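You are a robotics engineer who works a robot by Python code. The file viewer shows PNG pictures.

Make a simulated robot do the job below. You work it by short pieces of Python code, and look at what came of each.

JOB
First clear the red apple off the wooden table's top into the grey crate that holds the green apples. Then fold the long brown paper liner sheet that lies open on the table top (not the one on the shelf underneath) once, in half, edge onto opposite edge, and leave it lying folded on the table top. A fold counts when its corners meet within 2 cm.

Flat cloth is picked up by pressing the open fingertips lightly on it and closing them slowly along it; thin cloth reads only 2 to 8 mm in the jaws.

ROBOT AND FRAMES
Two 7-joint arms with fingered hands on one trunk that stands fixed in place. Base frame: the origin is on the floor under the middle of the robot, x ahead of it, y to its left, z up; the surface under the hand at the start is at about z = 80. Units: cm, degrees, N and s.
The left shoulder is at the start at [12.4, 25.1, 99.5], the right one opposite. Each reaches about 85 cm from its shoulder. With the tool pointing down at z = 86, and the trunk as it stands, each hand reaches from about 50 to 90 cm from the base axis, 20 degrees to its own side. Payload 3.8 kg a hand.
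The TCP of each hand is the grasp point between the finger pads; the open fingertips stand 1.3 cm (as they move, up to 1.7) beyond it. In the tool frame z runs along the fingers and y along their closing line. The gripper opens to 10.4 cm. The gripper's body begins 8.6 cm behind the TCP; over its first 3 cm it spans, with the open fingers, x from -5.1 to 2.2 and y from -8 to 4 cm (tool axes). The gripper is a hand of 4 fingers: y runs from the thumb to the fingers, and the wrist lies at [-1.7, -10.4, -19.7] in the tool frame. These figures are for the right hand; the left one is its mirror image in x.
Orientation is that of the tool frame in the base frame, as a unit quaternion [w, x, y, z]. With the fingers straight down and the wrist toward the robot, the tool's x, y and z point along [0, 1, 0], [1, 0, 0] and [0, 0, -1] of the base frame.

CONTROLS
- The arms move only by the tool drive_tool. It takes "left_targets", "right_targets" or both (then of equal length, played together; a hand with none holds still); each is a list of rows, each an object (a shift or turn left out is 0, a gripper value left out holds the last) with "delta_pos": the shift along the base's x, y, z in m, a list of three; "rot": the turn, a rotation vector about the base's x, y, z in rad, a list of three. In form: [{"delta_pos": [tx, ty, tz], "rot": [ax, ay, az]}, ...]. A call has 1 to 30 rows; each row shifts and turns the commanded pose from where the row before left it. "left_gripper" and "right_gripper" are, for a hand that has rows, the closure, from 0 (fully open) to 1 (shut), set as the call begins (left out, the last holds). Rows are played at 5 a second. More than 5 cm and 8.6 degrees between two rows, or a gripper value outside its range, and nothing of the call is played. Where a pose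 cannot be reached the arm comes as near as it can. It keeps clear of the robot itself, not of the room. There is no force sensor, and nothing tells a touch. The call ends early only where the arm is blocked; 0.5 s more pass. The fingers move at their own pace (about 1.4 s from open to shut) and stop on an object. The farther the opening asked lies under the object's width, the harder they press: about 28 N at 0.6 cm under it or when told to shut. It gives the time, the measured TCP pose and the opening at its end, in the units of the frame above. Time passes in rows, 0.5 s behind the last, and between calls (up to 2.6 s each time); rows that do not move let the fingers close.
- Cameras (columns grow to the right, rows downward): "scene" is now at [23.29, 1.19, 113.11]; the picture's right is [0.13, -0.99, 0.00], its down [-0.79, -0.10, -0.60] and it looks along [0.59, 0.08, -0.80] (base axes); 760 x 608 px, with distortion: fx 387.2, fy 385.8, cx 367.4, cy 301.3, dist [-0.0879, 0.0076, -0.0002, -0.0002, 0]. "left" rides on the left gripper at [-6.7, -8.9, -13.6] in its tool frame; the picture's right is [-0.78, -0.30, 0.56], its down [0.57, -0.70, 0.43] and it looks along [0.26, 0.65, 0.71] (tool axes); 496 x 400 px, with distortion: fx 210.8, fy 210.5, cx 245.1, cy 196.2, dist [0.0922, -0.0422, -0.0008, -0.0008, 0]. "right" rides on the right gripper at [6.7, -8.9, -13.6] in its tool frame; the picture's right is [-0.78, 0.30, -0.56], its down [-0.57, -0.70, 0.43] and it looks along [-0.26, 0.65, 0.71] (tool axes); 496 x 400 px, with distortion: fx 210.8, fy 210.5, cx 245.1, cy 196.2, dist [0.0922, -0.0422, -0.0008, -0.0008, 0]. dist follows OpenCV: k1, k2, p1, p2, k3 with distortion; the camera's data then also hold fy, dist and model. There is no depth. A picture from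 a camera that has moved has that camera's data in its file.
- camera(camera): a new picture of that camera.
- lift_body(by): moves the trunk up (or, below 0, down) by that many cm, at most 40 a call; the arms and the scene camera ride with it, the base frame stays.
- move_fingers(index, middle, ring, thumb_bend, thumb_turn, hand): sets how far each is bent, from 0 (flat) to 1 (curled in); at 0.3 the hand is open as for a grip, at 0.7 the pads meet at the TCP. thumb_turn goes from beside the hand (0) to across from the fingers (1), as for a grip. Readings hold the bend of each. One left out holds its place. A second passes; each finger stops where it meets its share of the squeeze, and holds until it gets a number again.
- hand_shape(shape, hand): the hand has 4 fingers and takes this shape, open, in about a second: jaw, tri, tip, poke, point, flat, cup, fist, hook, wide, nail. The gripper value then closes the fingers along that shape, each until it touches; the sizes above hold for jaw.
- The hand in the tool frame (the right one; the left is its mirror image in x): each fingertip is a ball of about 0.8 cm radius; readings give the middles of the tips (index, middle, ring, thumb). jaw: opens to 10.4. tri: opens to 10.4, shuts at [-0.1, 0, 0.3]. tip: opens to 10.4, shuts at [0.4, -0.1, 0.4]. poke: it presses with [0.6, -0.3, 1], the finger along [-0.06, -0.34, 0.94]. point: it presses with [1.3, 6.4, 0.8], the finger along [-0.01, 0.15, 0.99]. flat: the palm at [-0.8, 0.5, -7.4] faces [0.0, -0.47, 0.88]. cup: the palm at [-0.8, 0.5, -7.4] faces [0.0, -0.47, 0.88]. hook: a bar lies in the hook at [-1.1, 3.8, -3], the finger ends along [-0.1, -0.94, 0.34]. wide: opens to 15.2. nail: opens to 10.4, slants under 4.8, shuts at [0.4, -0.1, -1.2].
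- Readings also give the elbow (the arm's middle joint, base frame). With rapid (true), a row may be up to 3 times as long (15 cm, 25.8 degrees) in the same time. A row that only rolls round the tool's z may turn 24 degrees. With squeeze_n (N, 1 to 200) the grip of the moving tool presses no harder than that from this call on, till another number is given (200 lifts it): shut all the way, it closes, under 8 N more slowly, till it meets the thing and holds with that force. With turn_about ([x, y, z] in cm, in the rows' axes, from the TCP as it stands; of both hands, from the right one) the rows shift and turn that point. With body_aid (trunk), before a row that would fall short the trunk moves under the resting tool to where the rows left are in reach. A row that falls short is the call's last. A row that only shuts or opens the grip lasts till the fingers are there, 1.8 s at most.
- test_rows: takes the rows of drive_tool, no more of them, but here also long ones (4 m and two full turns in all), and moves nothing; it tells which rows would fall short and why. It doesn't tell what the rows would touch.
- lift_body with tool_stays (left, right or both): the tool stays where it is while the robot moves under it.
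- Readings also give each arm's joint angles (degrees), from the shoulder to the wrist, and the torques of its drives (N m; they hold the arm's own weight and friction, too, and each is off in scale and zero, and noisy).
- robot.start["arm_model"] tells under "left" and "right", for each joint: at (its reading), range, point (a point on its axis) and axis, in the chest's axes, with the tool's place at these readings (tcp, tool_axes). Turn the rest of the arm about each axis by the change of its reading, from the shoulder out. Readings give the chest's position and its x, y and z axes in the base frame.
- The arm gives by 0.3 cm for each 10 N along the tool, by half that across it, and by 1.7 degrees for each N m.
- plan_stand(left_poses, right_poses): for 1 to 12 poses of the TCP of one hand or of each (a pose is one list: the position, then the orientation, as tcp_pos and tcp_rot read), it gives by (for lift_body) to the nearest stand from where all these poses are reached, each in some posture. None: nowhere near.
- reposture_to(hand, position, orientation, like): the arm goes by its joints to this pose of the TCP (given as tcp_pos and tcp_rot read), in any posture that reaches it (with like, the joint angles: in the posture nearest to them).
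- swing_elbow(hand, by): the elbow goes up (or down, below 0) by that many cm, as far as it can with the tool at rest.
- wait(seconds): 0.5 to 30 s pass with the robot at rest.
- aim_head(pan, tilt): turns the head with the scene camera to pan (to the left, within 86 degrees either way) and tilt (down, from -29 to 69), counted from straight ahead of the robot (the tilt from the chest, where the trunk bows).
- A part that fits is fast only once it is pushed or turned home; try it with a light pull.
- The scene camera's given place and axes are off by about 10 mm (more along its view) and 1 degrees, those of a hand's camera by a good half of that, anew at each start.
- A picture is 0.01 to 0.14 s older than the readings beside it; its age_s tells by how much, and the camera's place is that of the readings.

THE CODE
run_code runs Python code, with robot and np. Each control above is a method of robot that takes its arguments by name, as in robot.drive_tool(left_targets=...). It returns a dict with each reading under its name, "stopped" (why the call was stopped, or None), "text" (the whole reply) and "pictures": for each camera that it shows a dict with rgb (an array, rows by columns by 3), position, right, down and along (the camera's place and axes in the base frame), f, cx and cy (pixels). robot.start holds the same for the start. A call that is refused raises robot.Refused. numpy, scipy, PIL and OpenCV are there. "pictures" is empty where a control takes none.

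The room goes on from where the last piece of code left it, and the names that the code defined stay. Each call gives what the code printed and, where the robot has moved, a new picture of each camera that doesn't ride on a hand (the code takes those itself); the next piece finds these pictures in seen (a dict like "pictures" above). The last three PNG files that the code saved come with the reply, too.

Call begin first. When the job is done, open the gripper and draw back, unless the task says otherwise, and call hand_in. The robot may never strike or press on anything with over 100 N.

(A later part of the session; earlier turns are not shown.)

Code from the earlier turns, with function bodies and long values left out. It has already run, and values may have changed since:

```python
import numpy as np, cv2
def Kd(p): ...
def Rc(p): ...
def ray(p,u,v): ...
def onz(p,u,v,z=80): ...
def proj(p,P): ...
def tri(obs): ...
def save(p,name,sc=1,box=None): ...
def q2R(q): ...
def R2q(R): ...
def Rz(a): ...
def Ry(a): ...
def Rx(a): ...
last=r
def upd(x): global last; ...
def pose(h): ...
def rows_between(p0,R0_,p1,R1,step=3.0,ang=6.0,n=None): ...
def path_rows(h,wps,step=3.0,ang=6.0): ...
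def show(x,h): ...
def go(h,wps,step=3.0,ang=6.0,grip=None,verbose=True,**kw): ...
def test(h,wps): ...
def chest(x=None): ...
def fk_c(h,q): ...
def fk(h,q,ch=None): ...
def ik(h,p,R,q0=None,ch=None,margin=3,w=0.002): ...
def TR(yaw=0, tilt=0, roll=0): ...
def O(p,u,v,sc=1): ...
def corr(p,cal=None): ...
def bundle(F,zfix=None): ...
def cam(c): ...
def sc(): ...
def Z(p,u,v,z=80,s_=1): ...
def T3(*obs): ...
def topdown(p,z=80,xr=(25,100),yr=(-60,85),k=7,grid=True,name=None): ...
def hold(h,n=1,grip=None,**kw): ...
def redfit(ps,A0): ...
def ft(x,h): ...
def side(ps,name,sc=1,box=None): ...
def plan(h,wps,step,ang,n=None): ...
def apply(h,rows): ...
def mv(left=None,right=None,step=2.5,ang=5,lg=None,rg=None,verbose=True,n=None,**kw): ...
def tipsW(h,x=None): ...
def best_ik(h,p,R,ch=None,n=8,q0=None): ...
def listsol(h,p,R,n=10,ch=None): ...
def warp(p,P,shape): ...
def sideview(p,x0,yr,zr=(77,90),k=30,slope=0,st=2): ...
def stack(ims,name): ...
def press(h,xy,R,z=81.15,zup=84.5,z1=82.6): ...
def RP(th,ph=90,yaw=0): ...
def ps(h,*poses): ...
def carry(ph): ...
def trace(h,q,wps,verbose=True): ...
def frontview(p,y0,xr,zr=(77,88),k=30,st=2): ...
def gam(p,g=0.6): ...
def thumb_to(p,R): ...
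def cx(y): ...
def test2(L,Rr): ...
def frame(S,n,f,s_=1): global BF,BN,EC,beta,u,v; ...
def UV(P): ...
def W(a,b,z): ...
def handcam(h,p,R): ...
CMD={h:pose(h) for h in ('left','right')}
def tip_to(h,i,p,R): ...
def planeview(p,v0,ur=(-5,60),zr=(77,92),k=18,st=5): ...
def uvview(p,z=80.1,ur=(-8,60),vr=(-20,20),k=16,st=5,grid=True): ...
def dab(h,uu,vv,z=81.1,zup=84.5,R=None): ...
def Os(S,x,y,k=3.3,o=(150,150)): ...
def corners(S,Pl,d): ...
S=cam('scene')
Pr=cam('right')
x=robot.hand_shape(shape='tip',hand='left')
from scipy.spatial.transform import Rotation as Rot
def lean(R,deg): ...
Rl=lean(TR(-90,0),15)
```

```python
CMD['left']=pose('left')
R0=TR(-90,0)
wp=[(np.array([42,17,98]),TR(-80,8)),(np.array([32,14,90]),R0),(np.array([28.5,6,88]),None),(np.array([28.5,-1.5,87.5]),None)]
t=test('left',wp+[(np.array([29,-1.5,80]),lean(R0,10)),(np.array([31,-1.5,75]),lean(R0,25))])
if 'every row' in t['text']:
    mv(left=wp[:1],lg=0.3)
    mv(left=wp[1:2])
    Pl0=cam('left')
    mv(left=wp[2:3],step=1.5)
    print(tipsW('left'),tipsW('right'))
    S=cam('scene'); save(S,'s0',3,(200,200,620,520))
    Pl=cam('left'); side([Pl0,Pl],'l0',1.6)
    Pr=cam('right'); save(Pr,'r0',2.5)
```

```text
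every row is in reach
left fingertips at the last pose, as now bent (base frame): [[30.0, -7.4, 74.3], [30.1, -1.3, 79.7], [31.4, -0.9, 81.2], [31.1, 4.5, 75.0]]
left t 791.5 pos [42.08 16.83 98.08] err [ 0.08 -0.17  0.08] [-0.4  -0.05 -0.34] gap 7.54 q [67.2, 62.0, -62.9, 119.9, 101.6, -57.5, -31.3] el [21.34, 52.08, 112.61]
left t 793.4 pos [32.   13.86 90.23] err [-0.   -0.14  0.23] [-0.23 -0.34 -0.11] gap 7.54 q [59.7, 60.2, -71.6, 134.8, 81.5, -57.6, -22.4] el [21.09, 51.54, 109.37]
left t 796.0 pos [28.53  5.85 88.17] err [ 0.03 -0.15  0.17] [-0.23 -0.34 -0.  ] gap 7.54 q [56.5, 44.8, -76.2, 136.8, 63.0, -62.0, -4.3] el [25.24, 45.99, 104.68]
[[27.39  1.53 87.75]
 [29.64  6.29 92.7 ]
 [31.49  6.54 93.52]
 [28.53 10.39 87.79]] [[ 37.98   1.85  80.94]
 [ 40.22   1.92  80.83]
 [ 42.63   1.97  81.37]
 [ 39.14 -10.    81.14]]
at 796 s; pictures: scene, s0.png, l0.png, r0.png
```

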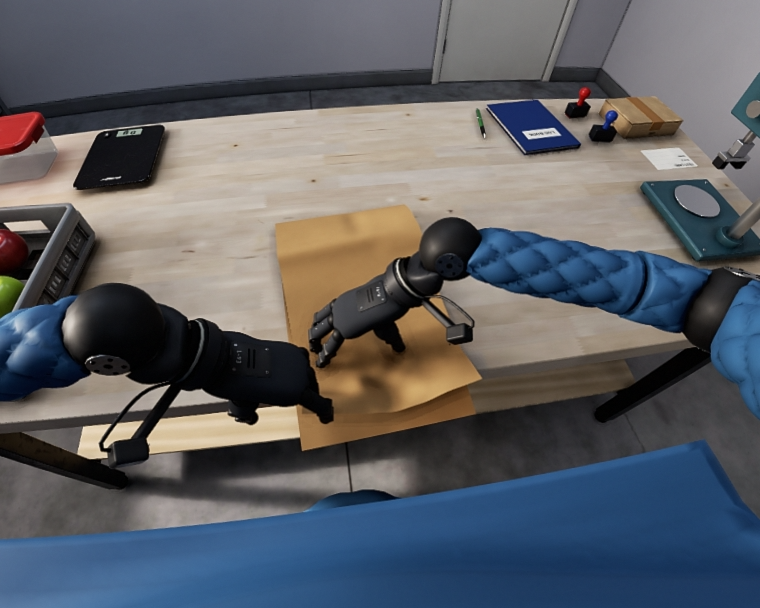

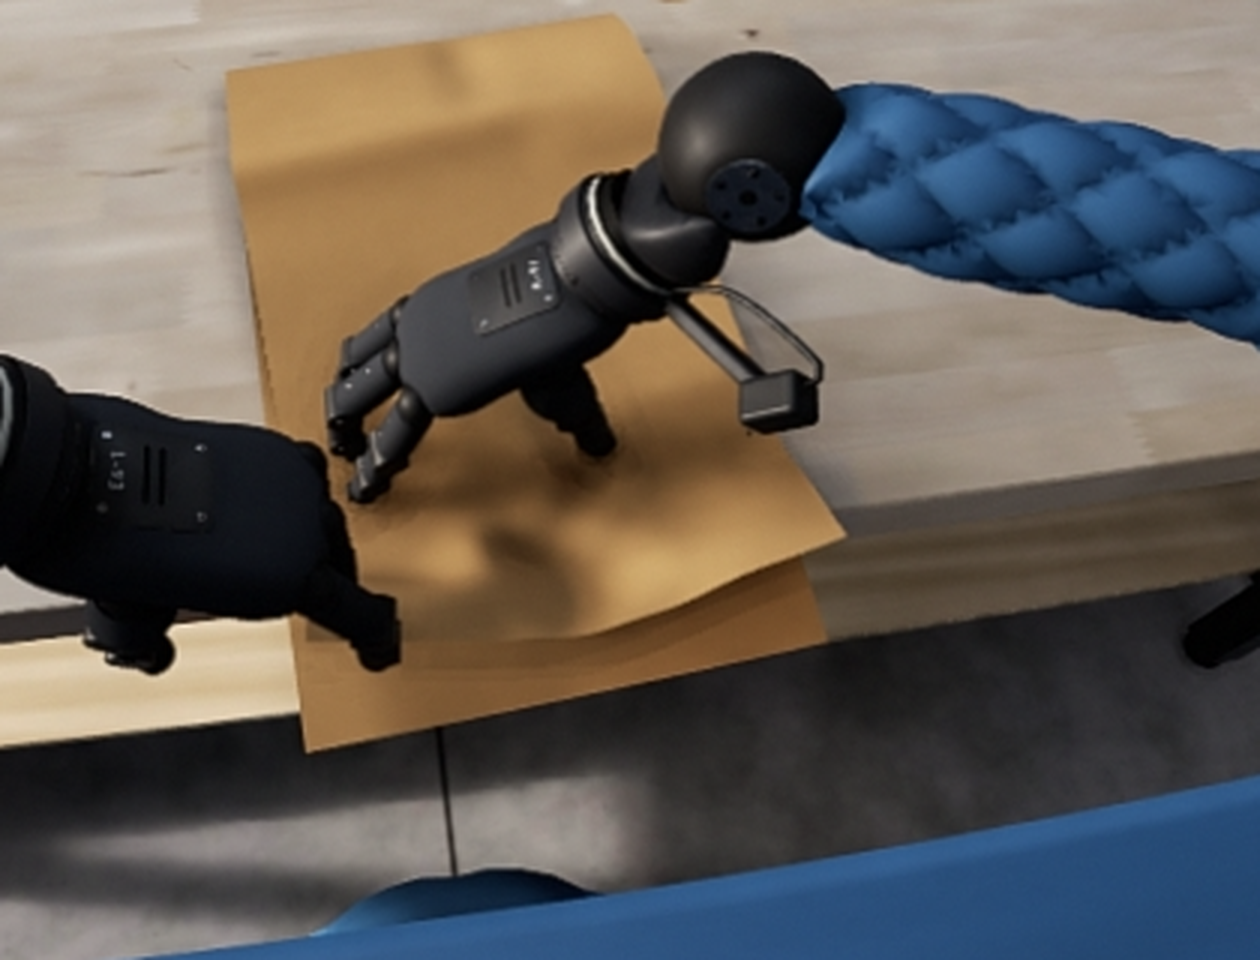

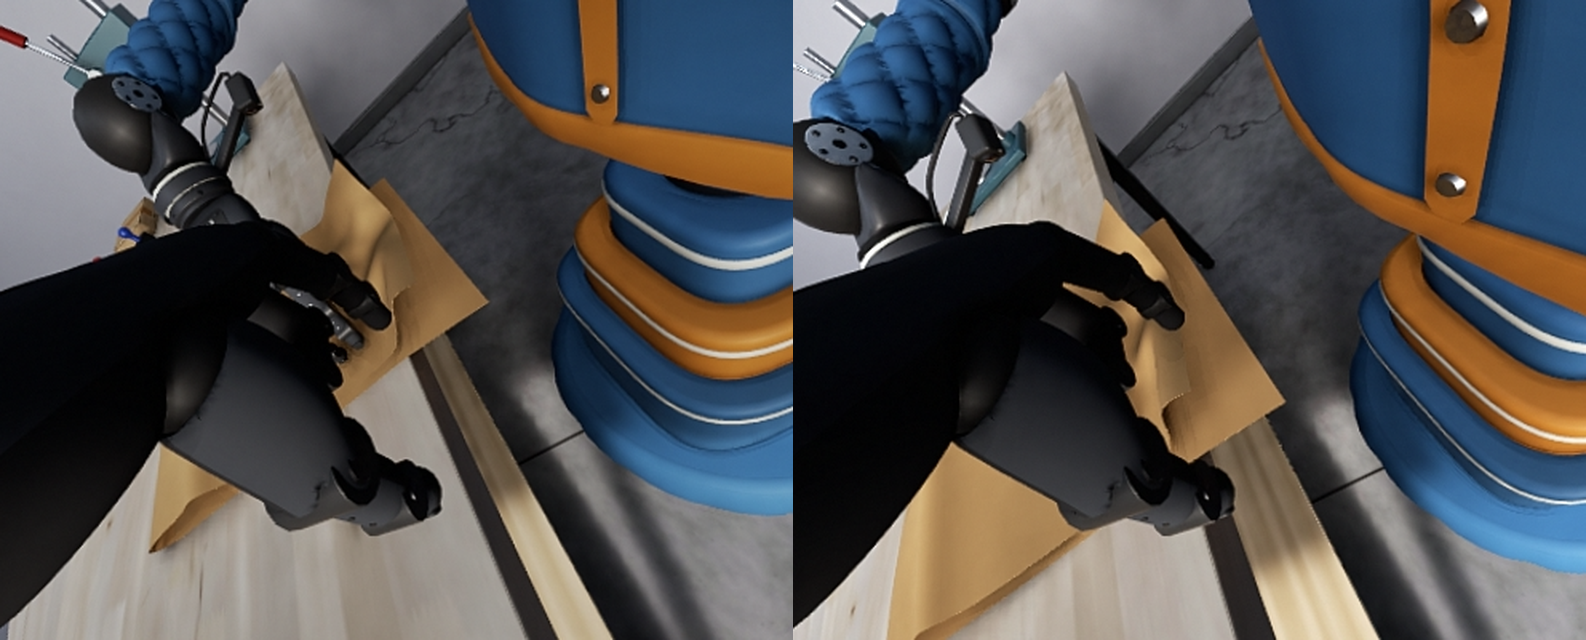

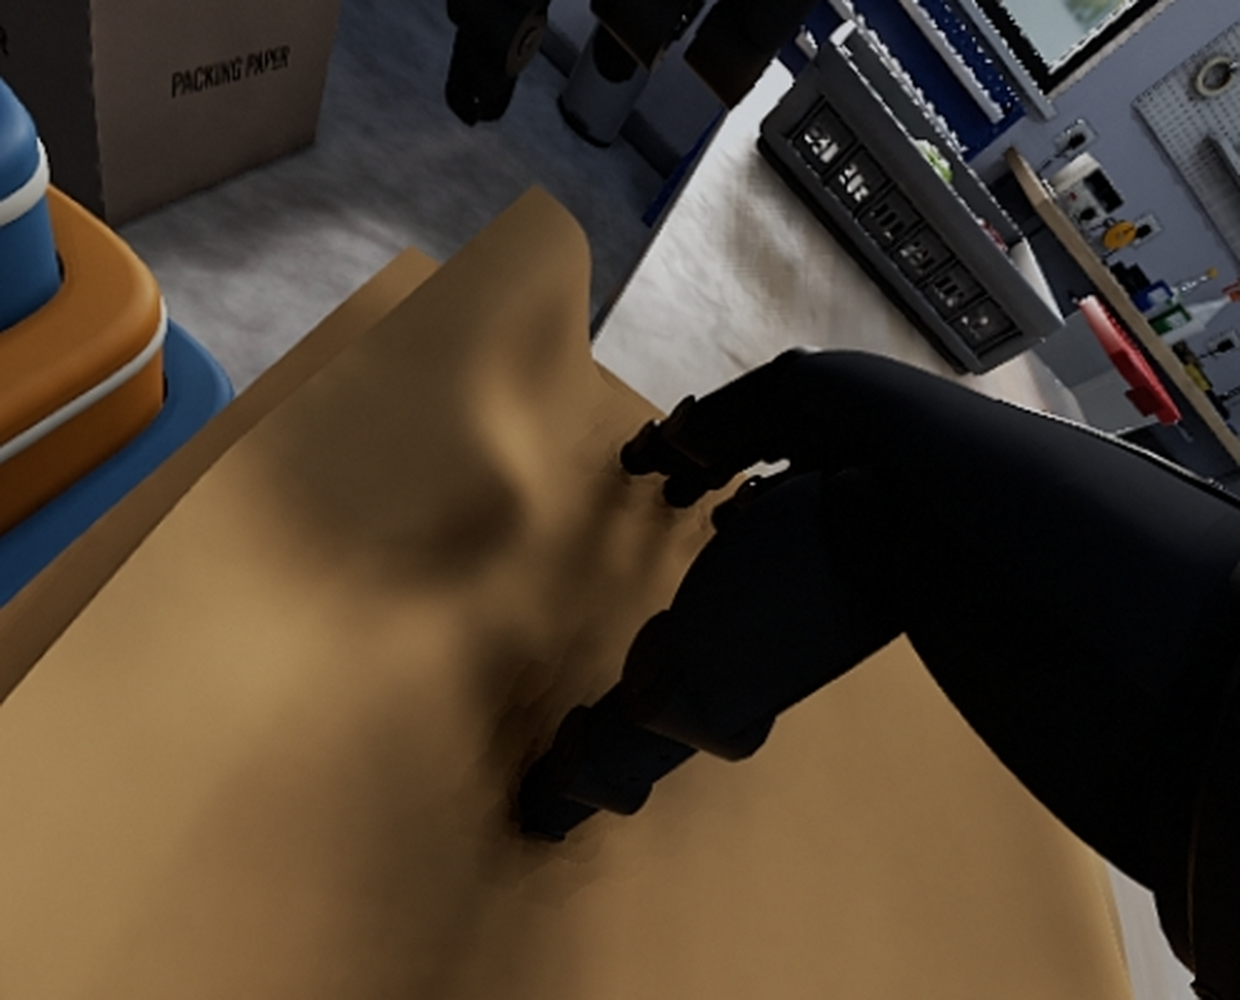

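```python
print('tf',T3(O(S,200+305/3,200+636/3),O(Pr,535,183,2.5)))
print('bf',T3(O(S,200+305/3,200+752/3),O(Pr,411,246,2.5),O(Pl,1286-794,402,1.6),O(Pl0,490,302,1.6)))
print('tn',T3(O(S,200+847/3,200+536/3),O(Pl,1107-794,198,1.6),O(Pl0,334,160,1.6)))
print('bn',T3(O(S,200+828/3,200+640/3),O(Pl,1164-794,217,1.6),O(Pl0,386,178,1.6)))
save(Pl,'l0',5,(180,100,340,320))
import inspect
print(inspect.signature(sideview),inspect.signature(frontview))
```

```text
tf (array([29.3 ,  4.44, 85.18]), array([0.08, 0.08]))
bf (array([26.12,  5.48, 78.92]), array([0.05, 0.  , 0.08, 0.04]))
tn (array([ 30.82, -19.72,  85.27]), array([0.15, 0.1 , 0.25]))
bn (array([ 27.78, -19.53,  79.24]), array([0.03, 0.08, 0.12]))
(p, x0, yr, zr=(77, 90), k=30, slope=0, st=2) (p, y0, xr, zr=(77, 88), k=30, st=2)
at 796 s; pictures: l0.png
```

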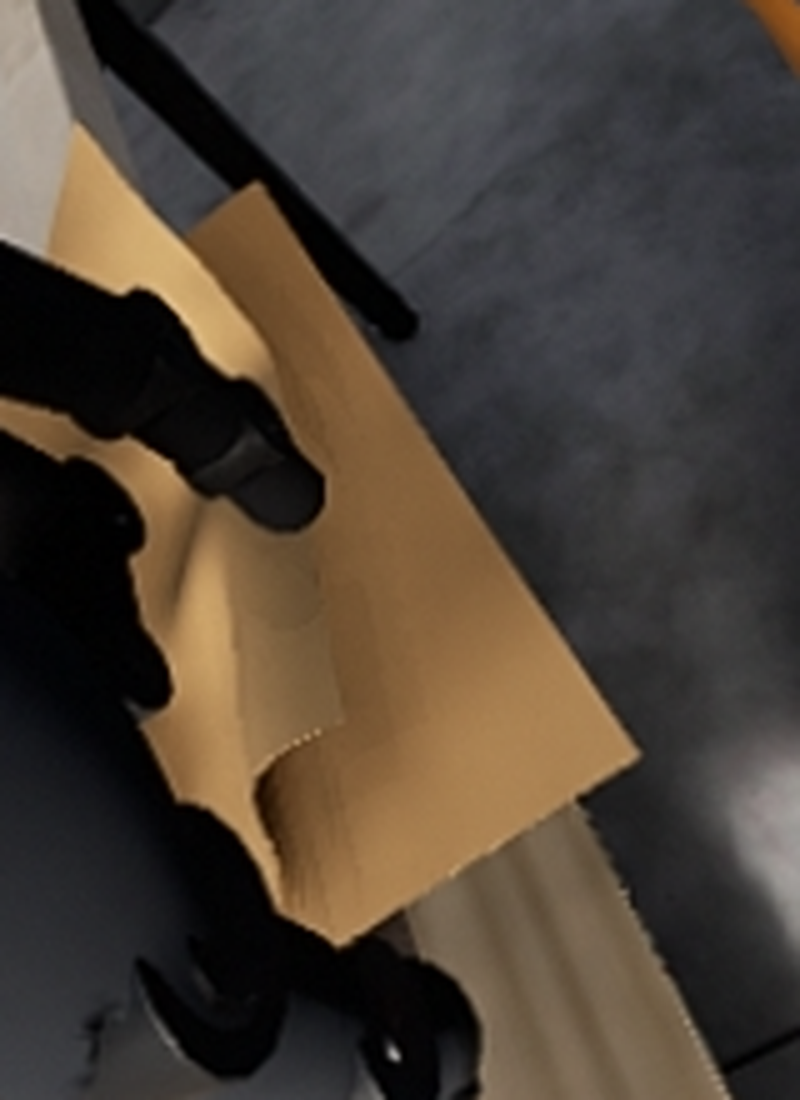

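```python
def arcpose(phi,r=5.3,yth=2.2,yaw=-80):
    f=np.radians(phi)
    p=np.array([34-r*np.cos(f)+0.9*np.sin(f),yth,80+r*np.sin(f)+0.95*np.cos(f)])
    R=lean(TR(yaw,0),float(np.interp(phi,[-90,-45,0,60],[35,24,10,8])))
    th=np.array(last['left_fingertips'][3])
    return (p-R@th,R)
p0=arcpose(50); print(p0[0])
wp=[(p0[0]+np.array([-0.6,0,2.6]),p0[1]),(p0[0]+np.array([-0.6,0,0.6]),None)]+[arcpose(a) for a in (35,20,0)]
t=test('left',wp+[arcpose(a) for a in (-15,-30,-45,-70)])
if 'every row' in t['text']:
    mv(left=wp[:1],step=1.5)
    mv(left=wp[1:],step=0.7,ang=2)
    print(tipsW('left'))
    S=cam('scene'); save(S,'s0',3,(200,200,620,520))
    Pl=cam('left'); Pr=cam('right'); side([Pl,Pr],'l0',1.7)
```

```text
[32.01 -2.27 85.14]
every row is in reach
left fingertips at the last pose, as now bent (base frame): [[31.7, -6.6, 75.5], [30.4, -1.6, 80.5], [31.6, -1.0, 82.1], [31.3, 2.2, 75.3]]
left t 798.5 pos [31.32 -2.38 87.9 ] err [-0.09 -0.11  0.16] [-0.17 -0.2  -0.12] gap 7.54 q [54.8, 27.7, -78.8, 131.9, 39.3, -70.4, 13.4] el [28.74, 37.58, 100.86]
left t 801.4 pos [29.47 -2.38 81.5 ] err [ 0.06 -0.11  0.06] [-0.29  0.3  -0.13] gap 4.49 q [46.3, 28.8, -84.2, 128.5, 27.0, -64.2, 12.1] el [25.16, 38.33, 97.7]
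[[29.08 -5.18 81.09]
 [29.62 -1.78 86.61]
 [31.35 -1.12 87.75]
 [28.94  0.42 81.09]]
at 801 s; pictures: scene, s0.png, l0.png
```

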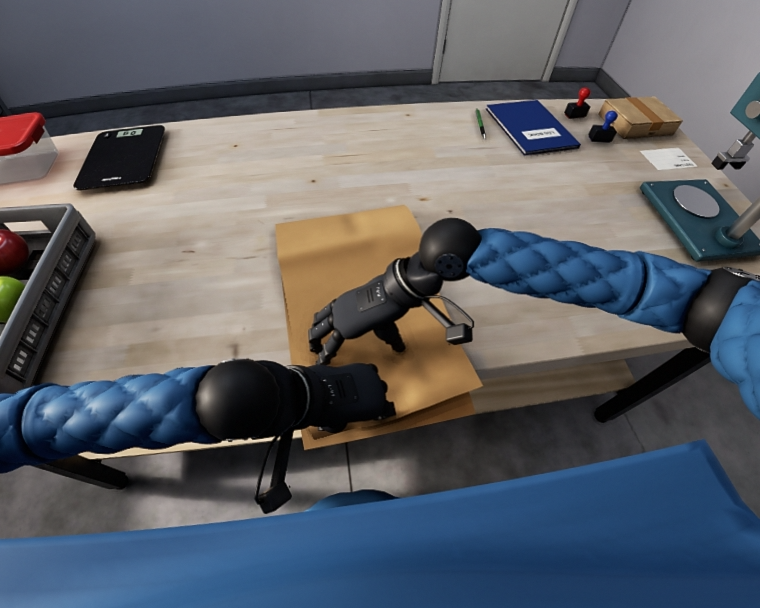

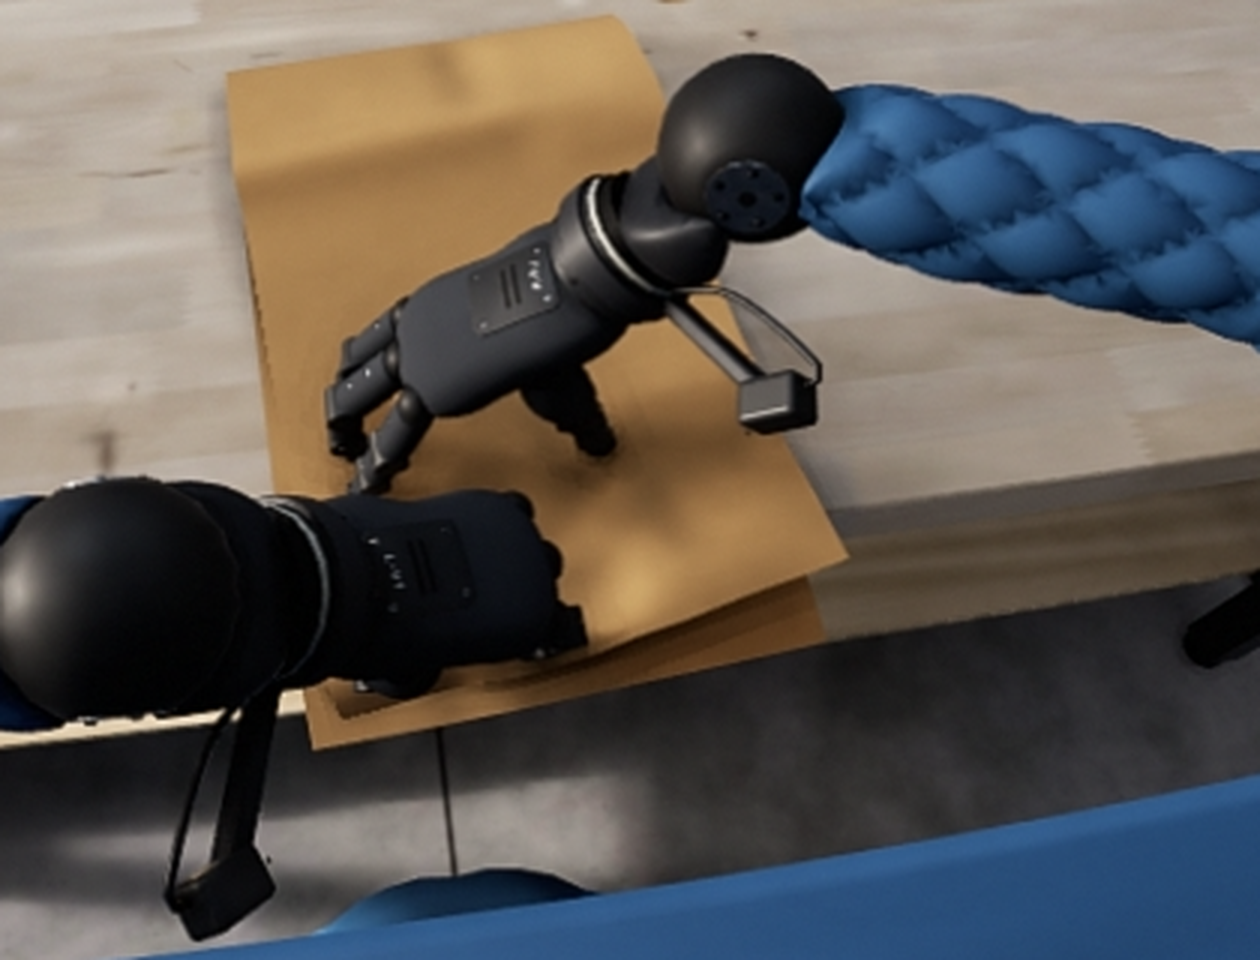

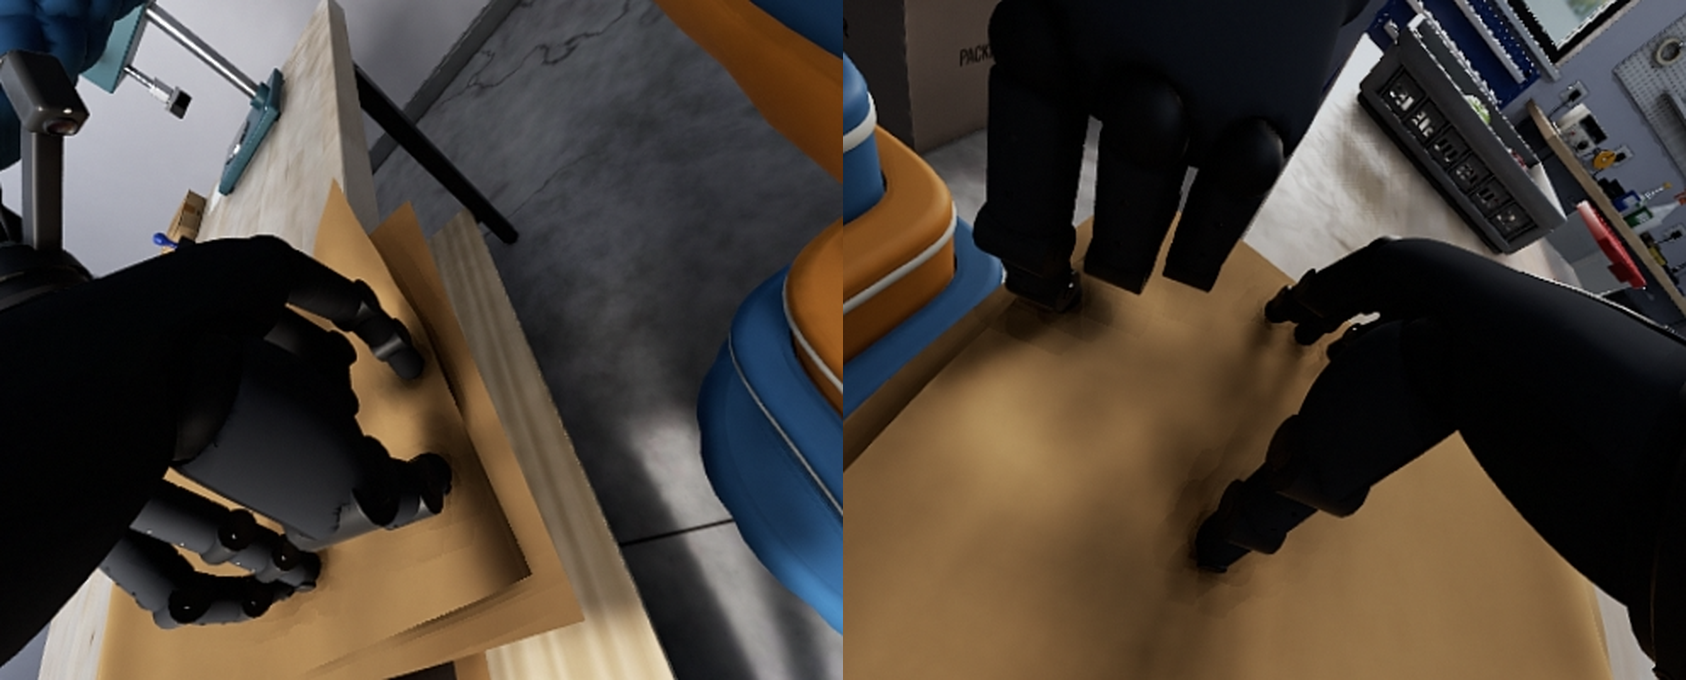

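```python
wp=[arcpose(a,r=5.1,yth=0.45) for a in (-10,-20,-30,-45)]
mv(left=wp,step=0.6,ang=2)
print(tipsW('left'),tipsW('right'))
S=cam('scene'); save(S,'s0',3,(200,200,620,520))
Pl=cam('left'); Pr=cam('right'); side([Pl,Pr],'l0',1.7)
```

```text
left t 803.8 pos [30.11 -2.5  77.72] err [-0.07 -0.15  0.14] [-0.08 -0.12 -0.04] gap 3.69 q [39.3, 29.0, -90.0, 125.8, 2.1, -60.3, 12.7] el [21.92, 38.0, 94.95]
[[29.84 -4.88 77.18]
 [29.13 -1.84 82.41]
 [30.46 -1.29 83.93]
 [29.69  0.02 77.32]] [[37.92  1.86 80.94]
 [40.16  1.93 80.83]
 [42.57  1.98 81.37]
 [39.08 -9.99 81.14]]
at 804 s; pictures: scene, s0.png, l0.png
```

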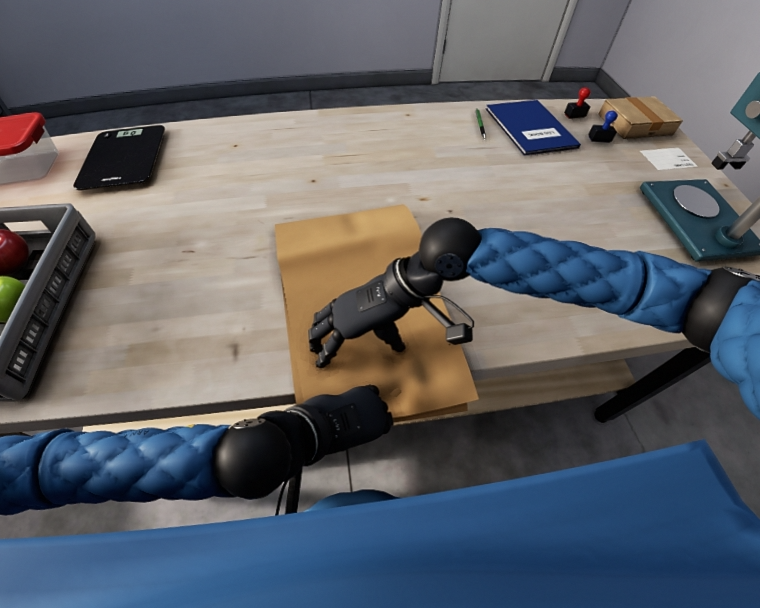

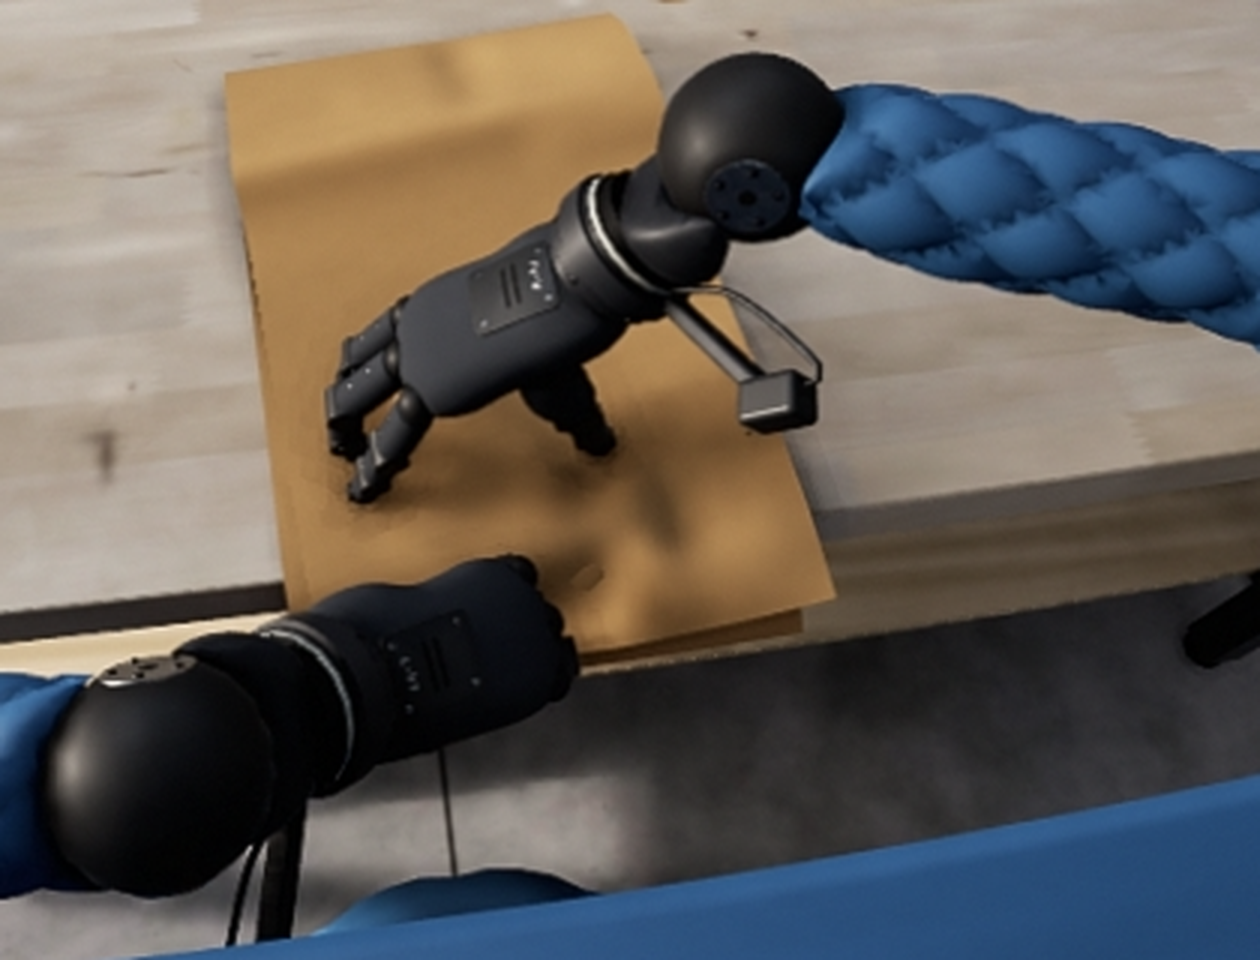

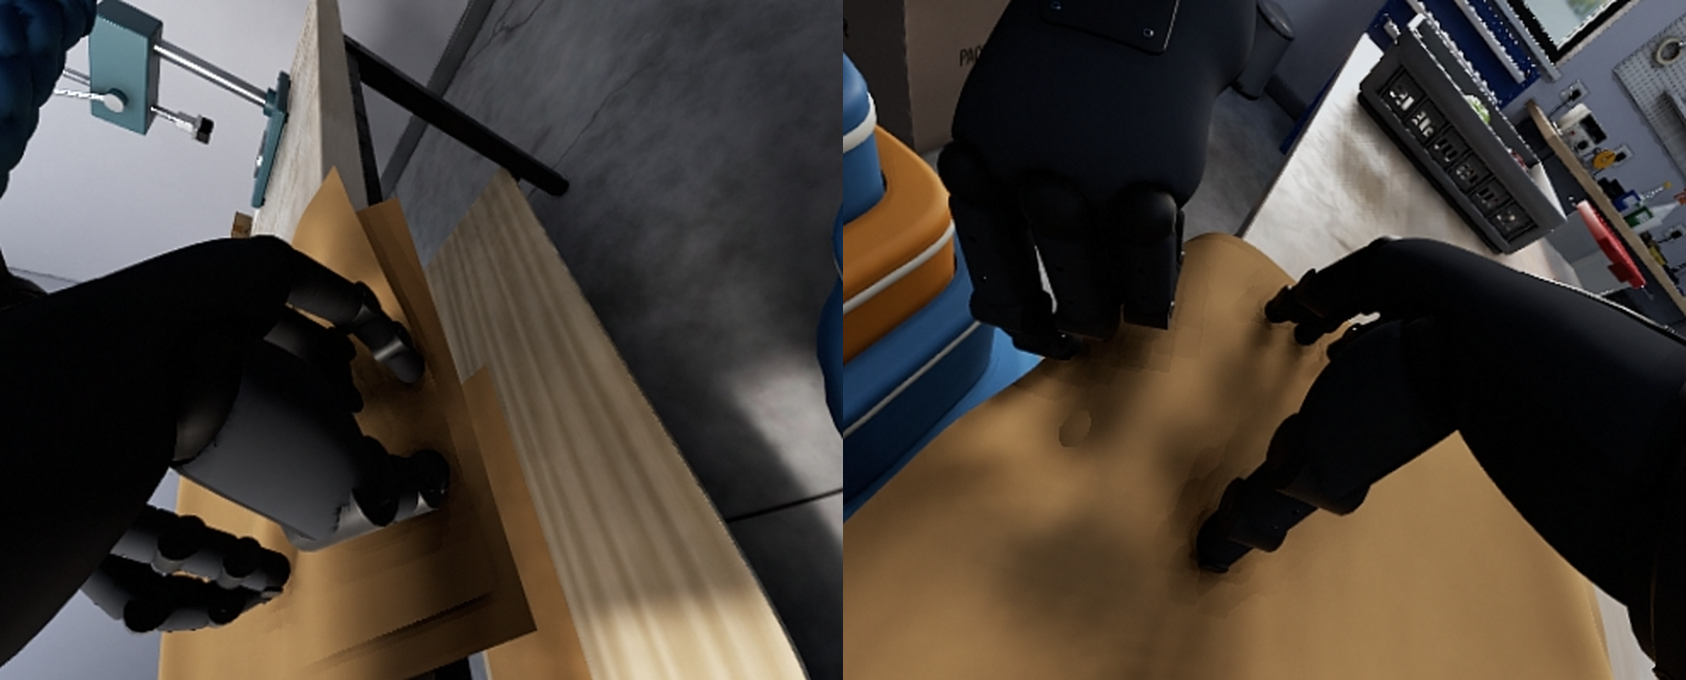

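```python
def release_view():
    wp=[arcpose(a,r=5.1,yth=0.2) for a in (-30,-10,15,40)]
    mv(left=wp,step=0.9,ang=3,verbose=False)
    mv(left=[(np.array([30,-2,88]),lean(TR(-85,0),4)),(np.array([28.5,6,88]),R0)],step=1.5)
    S=cam('scene'); save(S,'s0',3,(200,200,620,520))
    Pl=cam('left'); save(Pl,'l0',5,(180,100,340,320))
    Pr=cam('right'); save(Pr,'r0',2.5)
    return S,Pl,Pr
S,Pl,Pr=release_view()
```

```text
left t 809.1 pos [28.61  6.04 88.17] err [0.11 0.04 0.17] [-0.34 -0.11 -0.11] gap 7.66 q [56.4, 45.1, -76.2, 136.8, 63.2, -61.7, -4.6] el [25.33, 45.94, 104.68]
at 812 s; pictures: scene, s0.png, l0.png, r0.png
```

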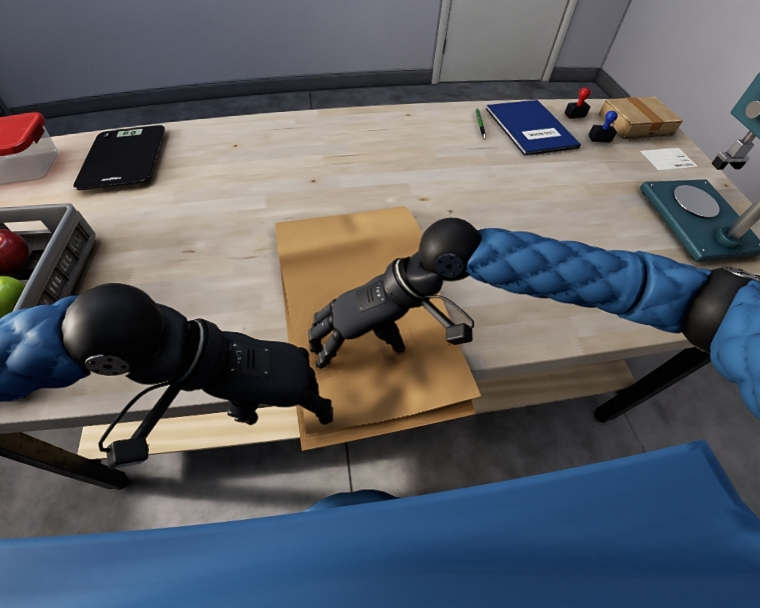

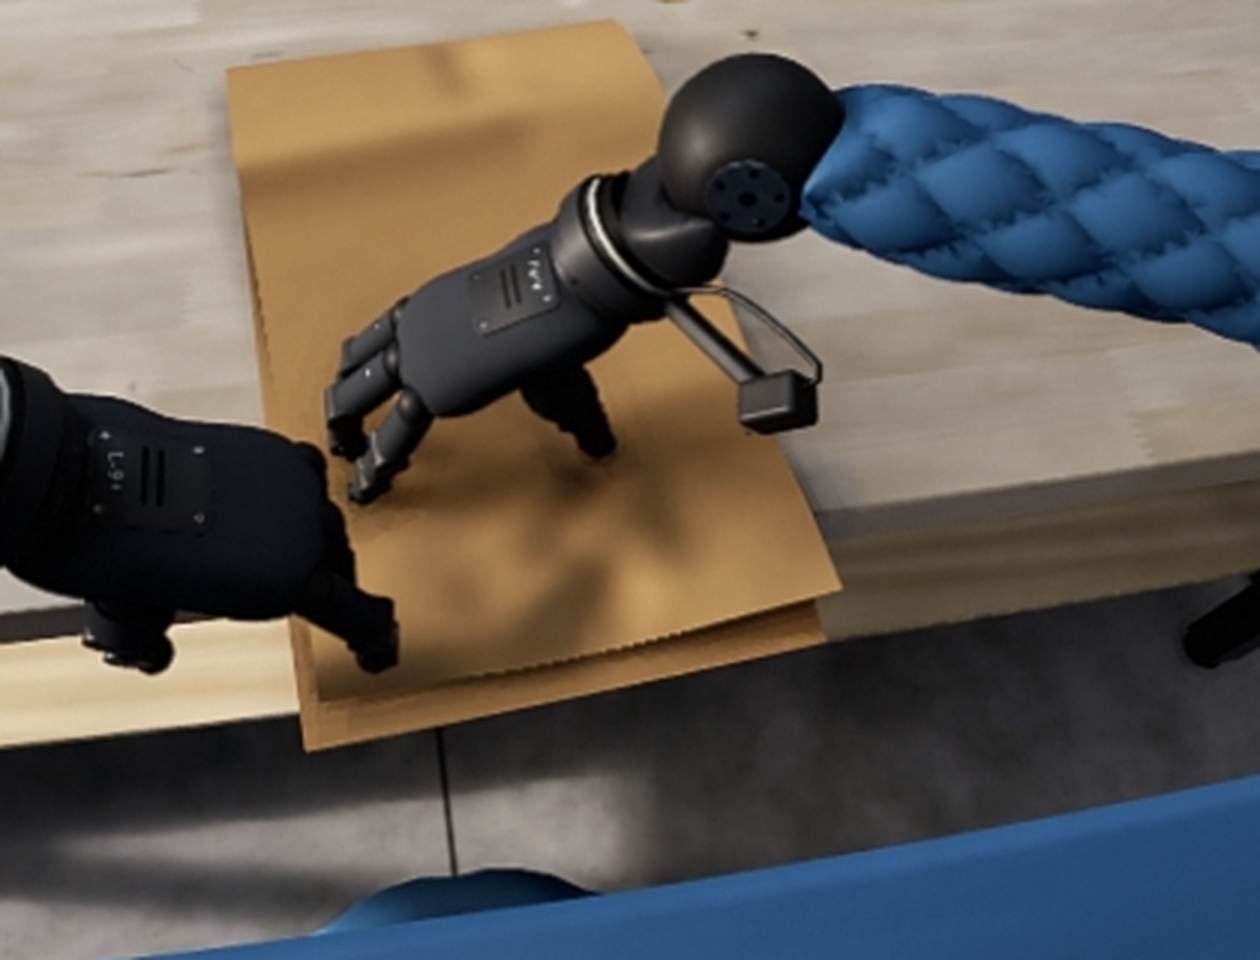

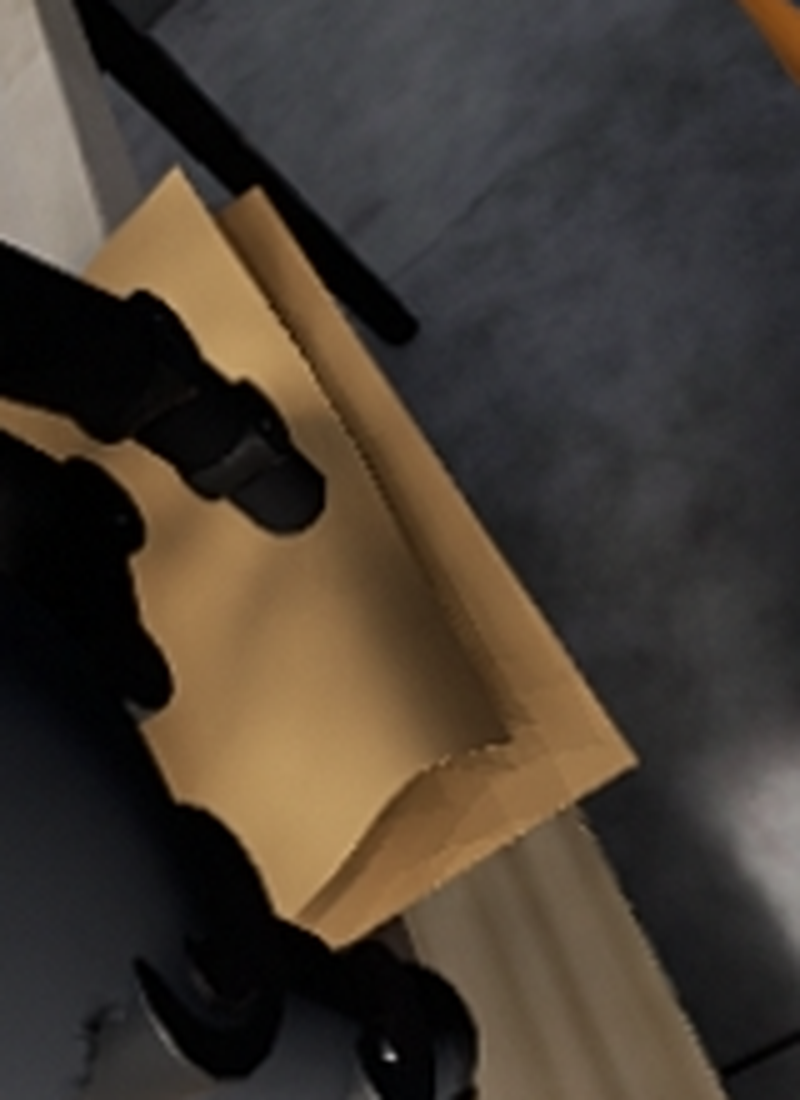

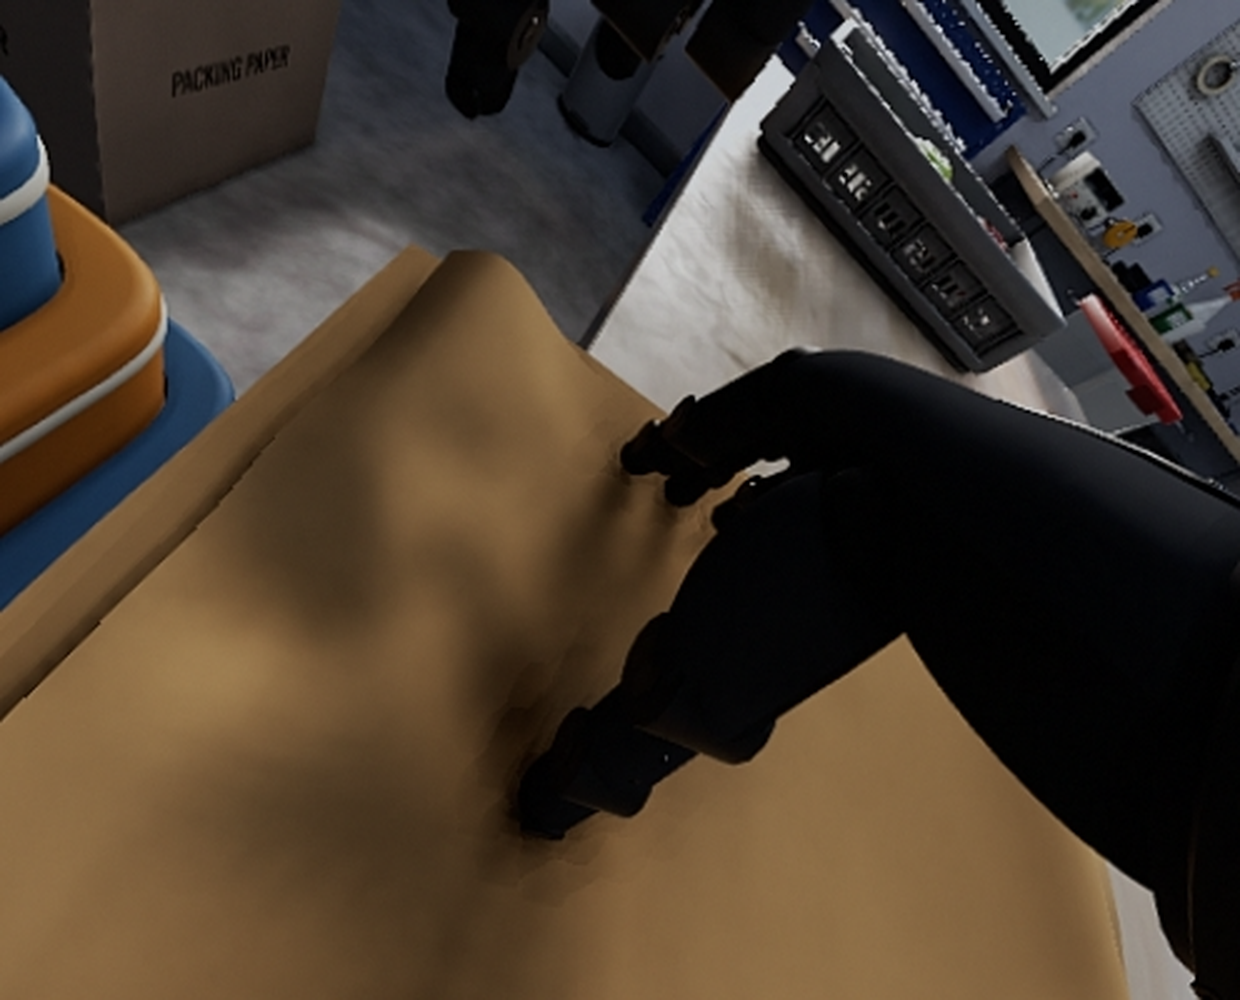

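```python
def Ol(Pl,x,y): return O(Pl,180+x/5,100+y/5)
def Oss(S,x,y): return O(S,200+x/3,200+y/3)
print('tf',T3(Oss(S,320,706),Ol(Pl,511,741),O(Pr,450,252,2.5)))
print('bf',T3(Oss(S,305,752),Ol(Pl,640,765),O(Pr,411,245,2.5)))
print('tn',T3(Oss(S,843,589),Ol(Pl,179,163)))
print('bn',T3(Oss(S,828,640),Ol(Pl,259,184)))
stack([sideview(Pl,4.4,(24,40),(76,87),60,1),sideview(Pr,4.4,(24,40),(76,87),60,1)],'pv')
```

```text
tf (array([27.77,  4.48, 80.69]), array([0.17, 0.18, 0.02]))
bf (array([26.13,  5.51, 78.87]), array([0.05, 0.09, 0.04]))
tn (array([ 29.45, -20.18,  81.58]), array([0.02, 0.02]))
bn (array([ 27.82, -19.6 ,  79.16]), array([0.02, 0.02]))
at 812 s; pictures: pv.png
```

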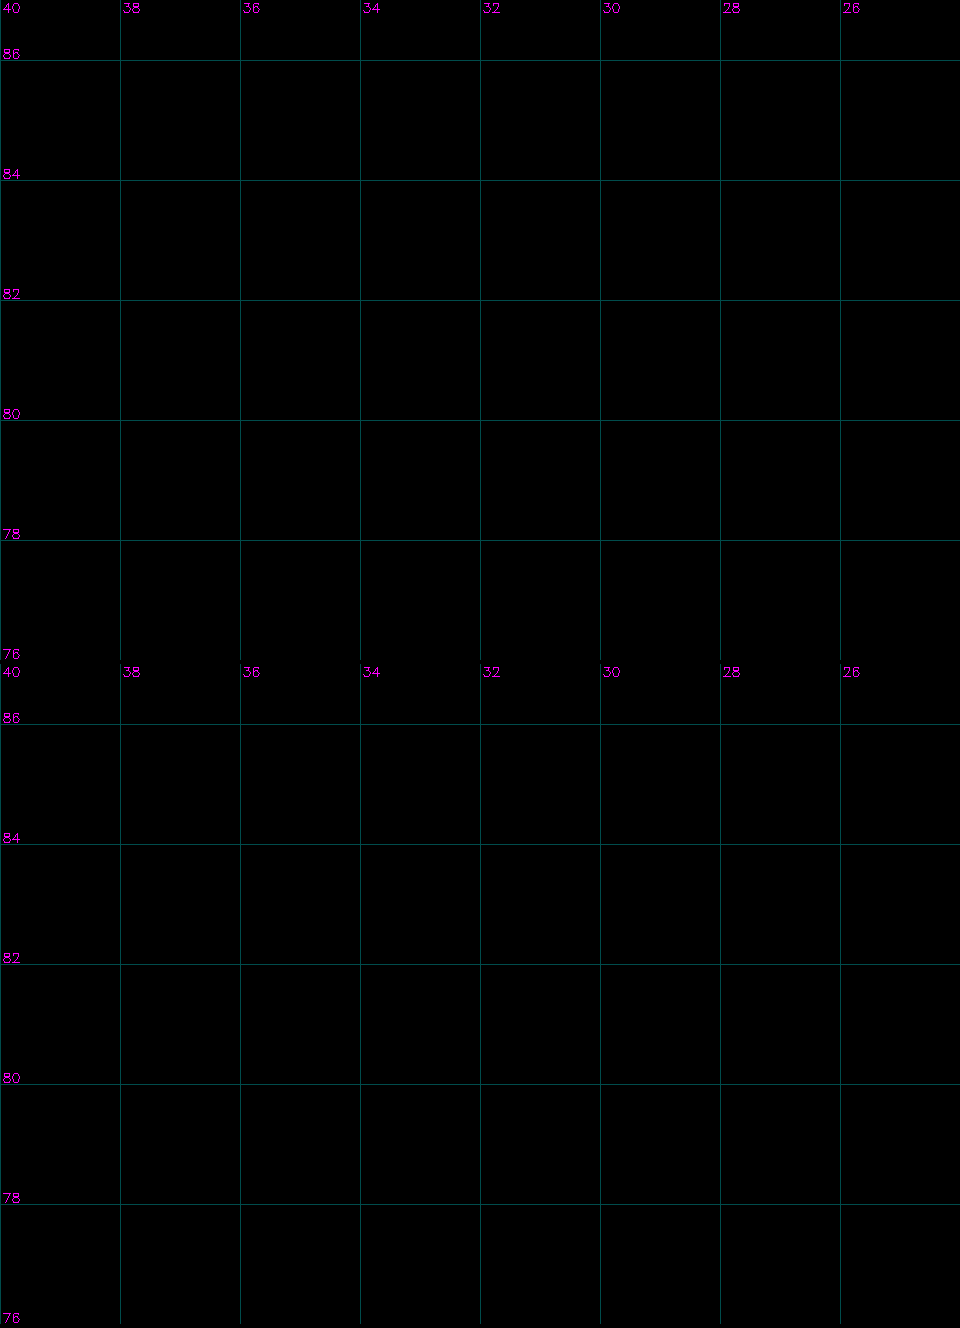

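```python
mv(left=[(np.array([32,14,90]),R0)],verbose=False)
mv(left=[(np.array([42,17,98]),TR(-80,8)),(np.array([54,24,101]),TR(-62,20))],lg=0.0)
x=robot.hand_shape(shape='jaw',hand='left'); upd(x)
mv(right=[(np.array([39.2,-4,82.4]),None)],step=0.4,verbose=False)
mv(right=[(np.array([39.5,-4,86]),None)],step=1.2,verbose=False)
mv(right=[(np.array([46.5,-5.7,86]),TR(105,0.8))],step=2,verbose=False)
mv(right=[(np.array([46.5,-5.7,82.4]),None)],step=0.9,verbose=False)
mv(right=[(np.array([46.5,-5.7,81.02]),None)],step=0.3)
mv(right=[(np.array([52,-7,81.02]),TR(98,0.8))],step=0.6,ang=1.5)
mv(right=[(np.array([58,-9,81.02]),TR(75,0.8))],step=0.6,ang=1.5)
print(tipsW('right'))
S=cam('scene'); g=topdown(S,80,(25,90),(-45,25),13,name='td')
```

```text
left t 819.2 pos [ 54.06  23.92 101.01] err [ 0.06 -0.08  0.01] [-0.12 -0.29 -0.09] gap 9.25 q [64.0, 62.8, -55.6, 100.3, 110.4, -49.5, -40.2] el [20.95, 52.55, 112.31]
right t 828.7 pos [46.43 -5.65 81.14] err [-0.07  0.05  0.12] [ 0.02 -0.1  -0.05] gap 9.68 q [61.0, 28.4, -72.4, 85.6, 92.2, -65.4, -59.7] el [30.37, -38.04, 103.84]
right t 831.5 pos [51.81 -6.96 81.2 ] err [-0.19  0.04  0.18] [0.11 0.18 0.15] gap 9.68 q [63.4, 25.2, -71.0, 73.3, 94.6, -64.9, -62.6] el [31.52, -36.01, 104.5]
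right t 835.6 pos [57.89 -9.12 81.19] err [-0.11 -0.12  0.17] [ 0.33 -0.17 -0.17] gap 9.68 q [63.6, 25.7, -68.9, 68.7, 87.5, -55.3, -45.2] el [31.49, -36.39, 104.86]
[[ 58.31  -3.13  80.97]
 [ 60.49  -3.64  80.86]
 [ 62.83  -4.24  81.4 ]
 [ 56.22 -14.82  80.98]]
at 836 s; pictures: scene, td.png
```

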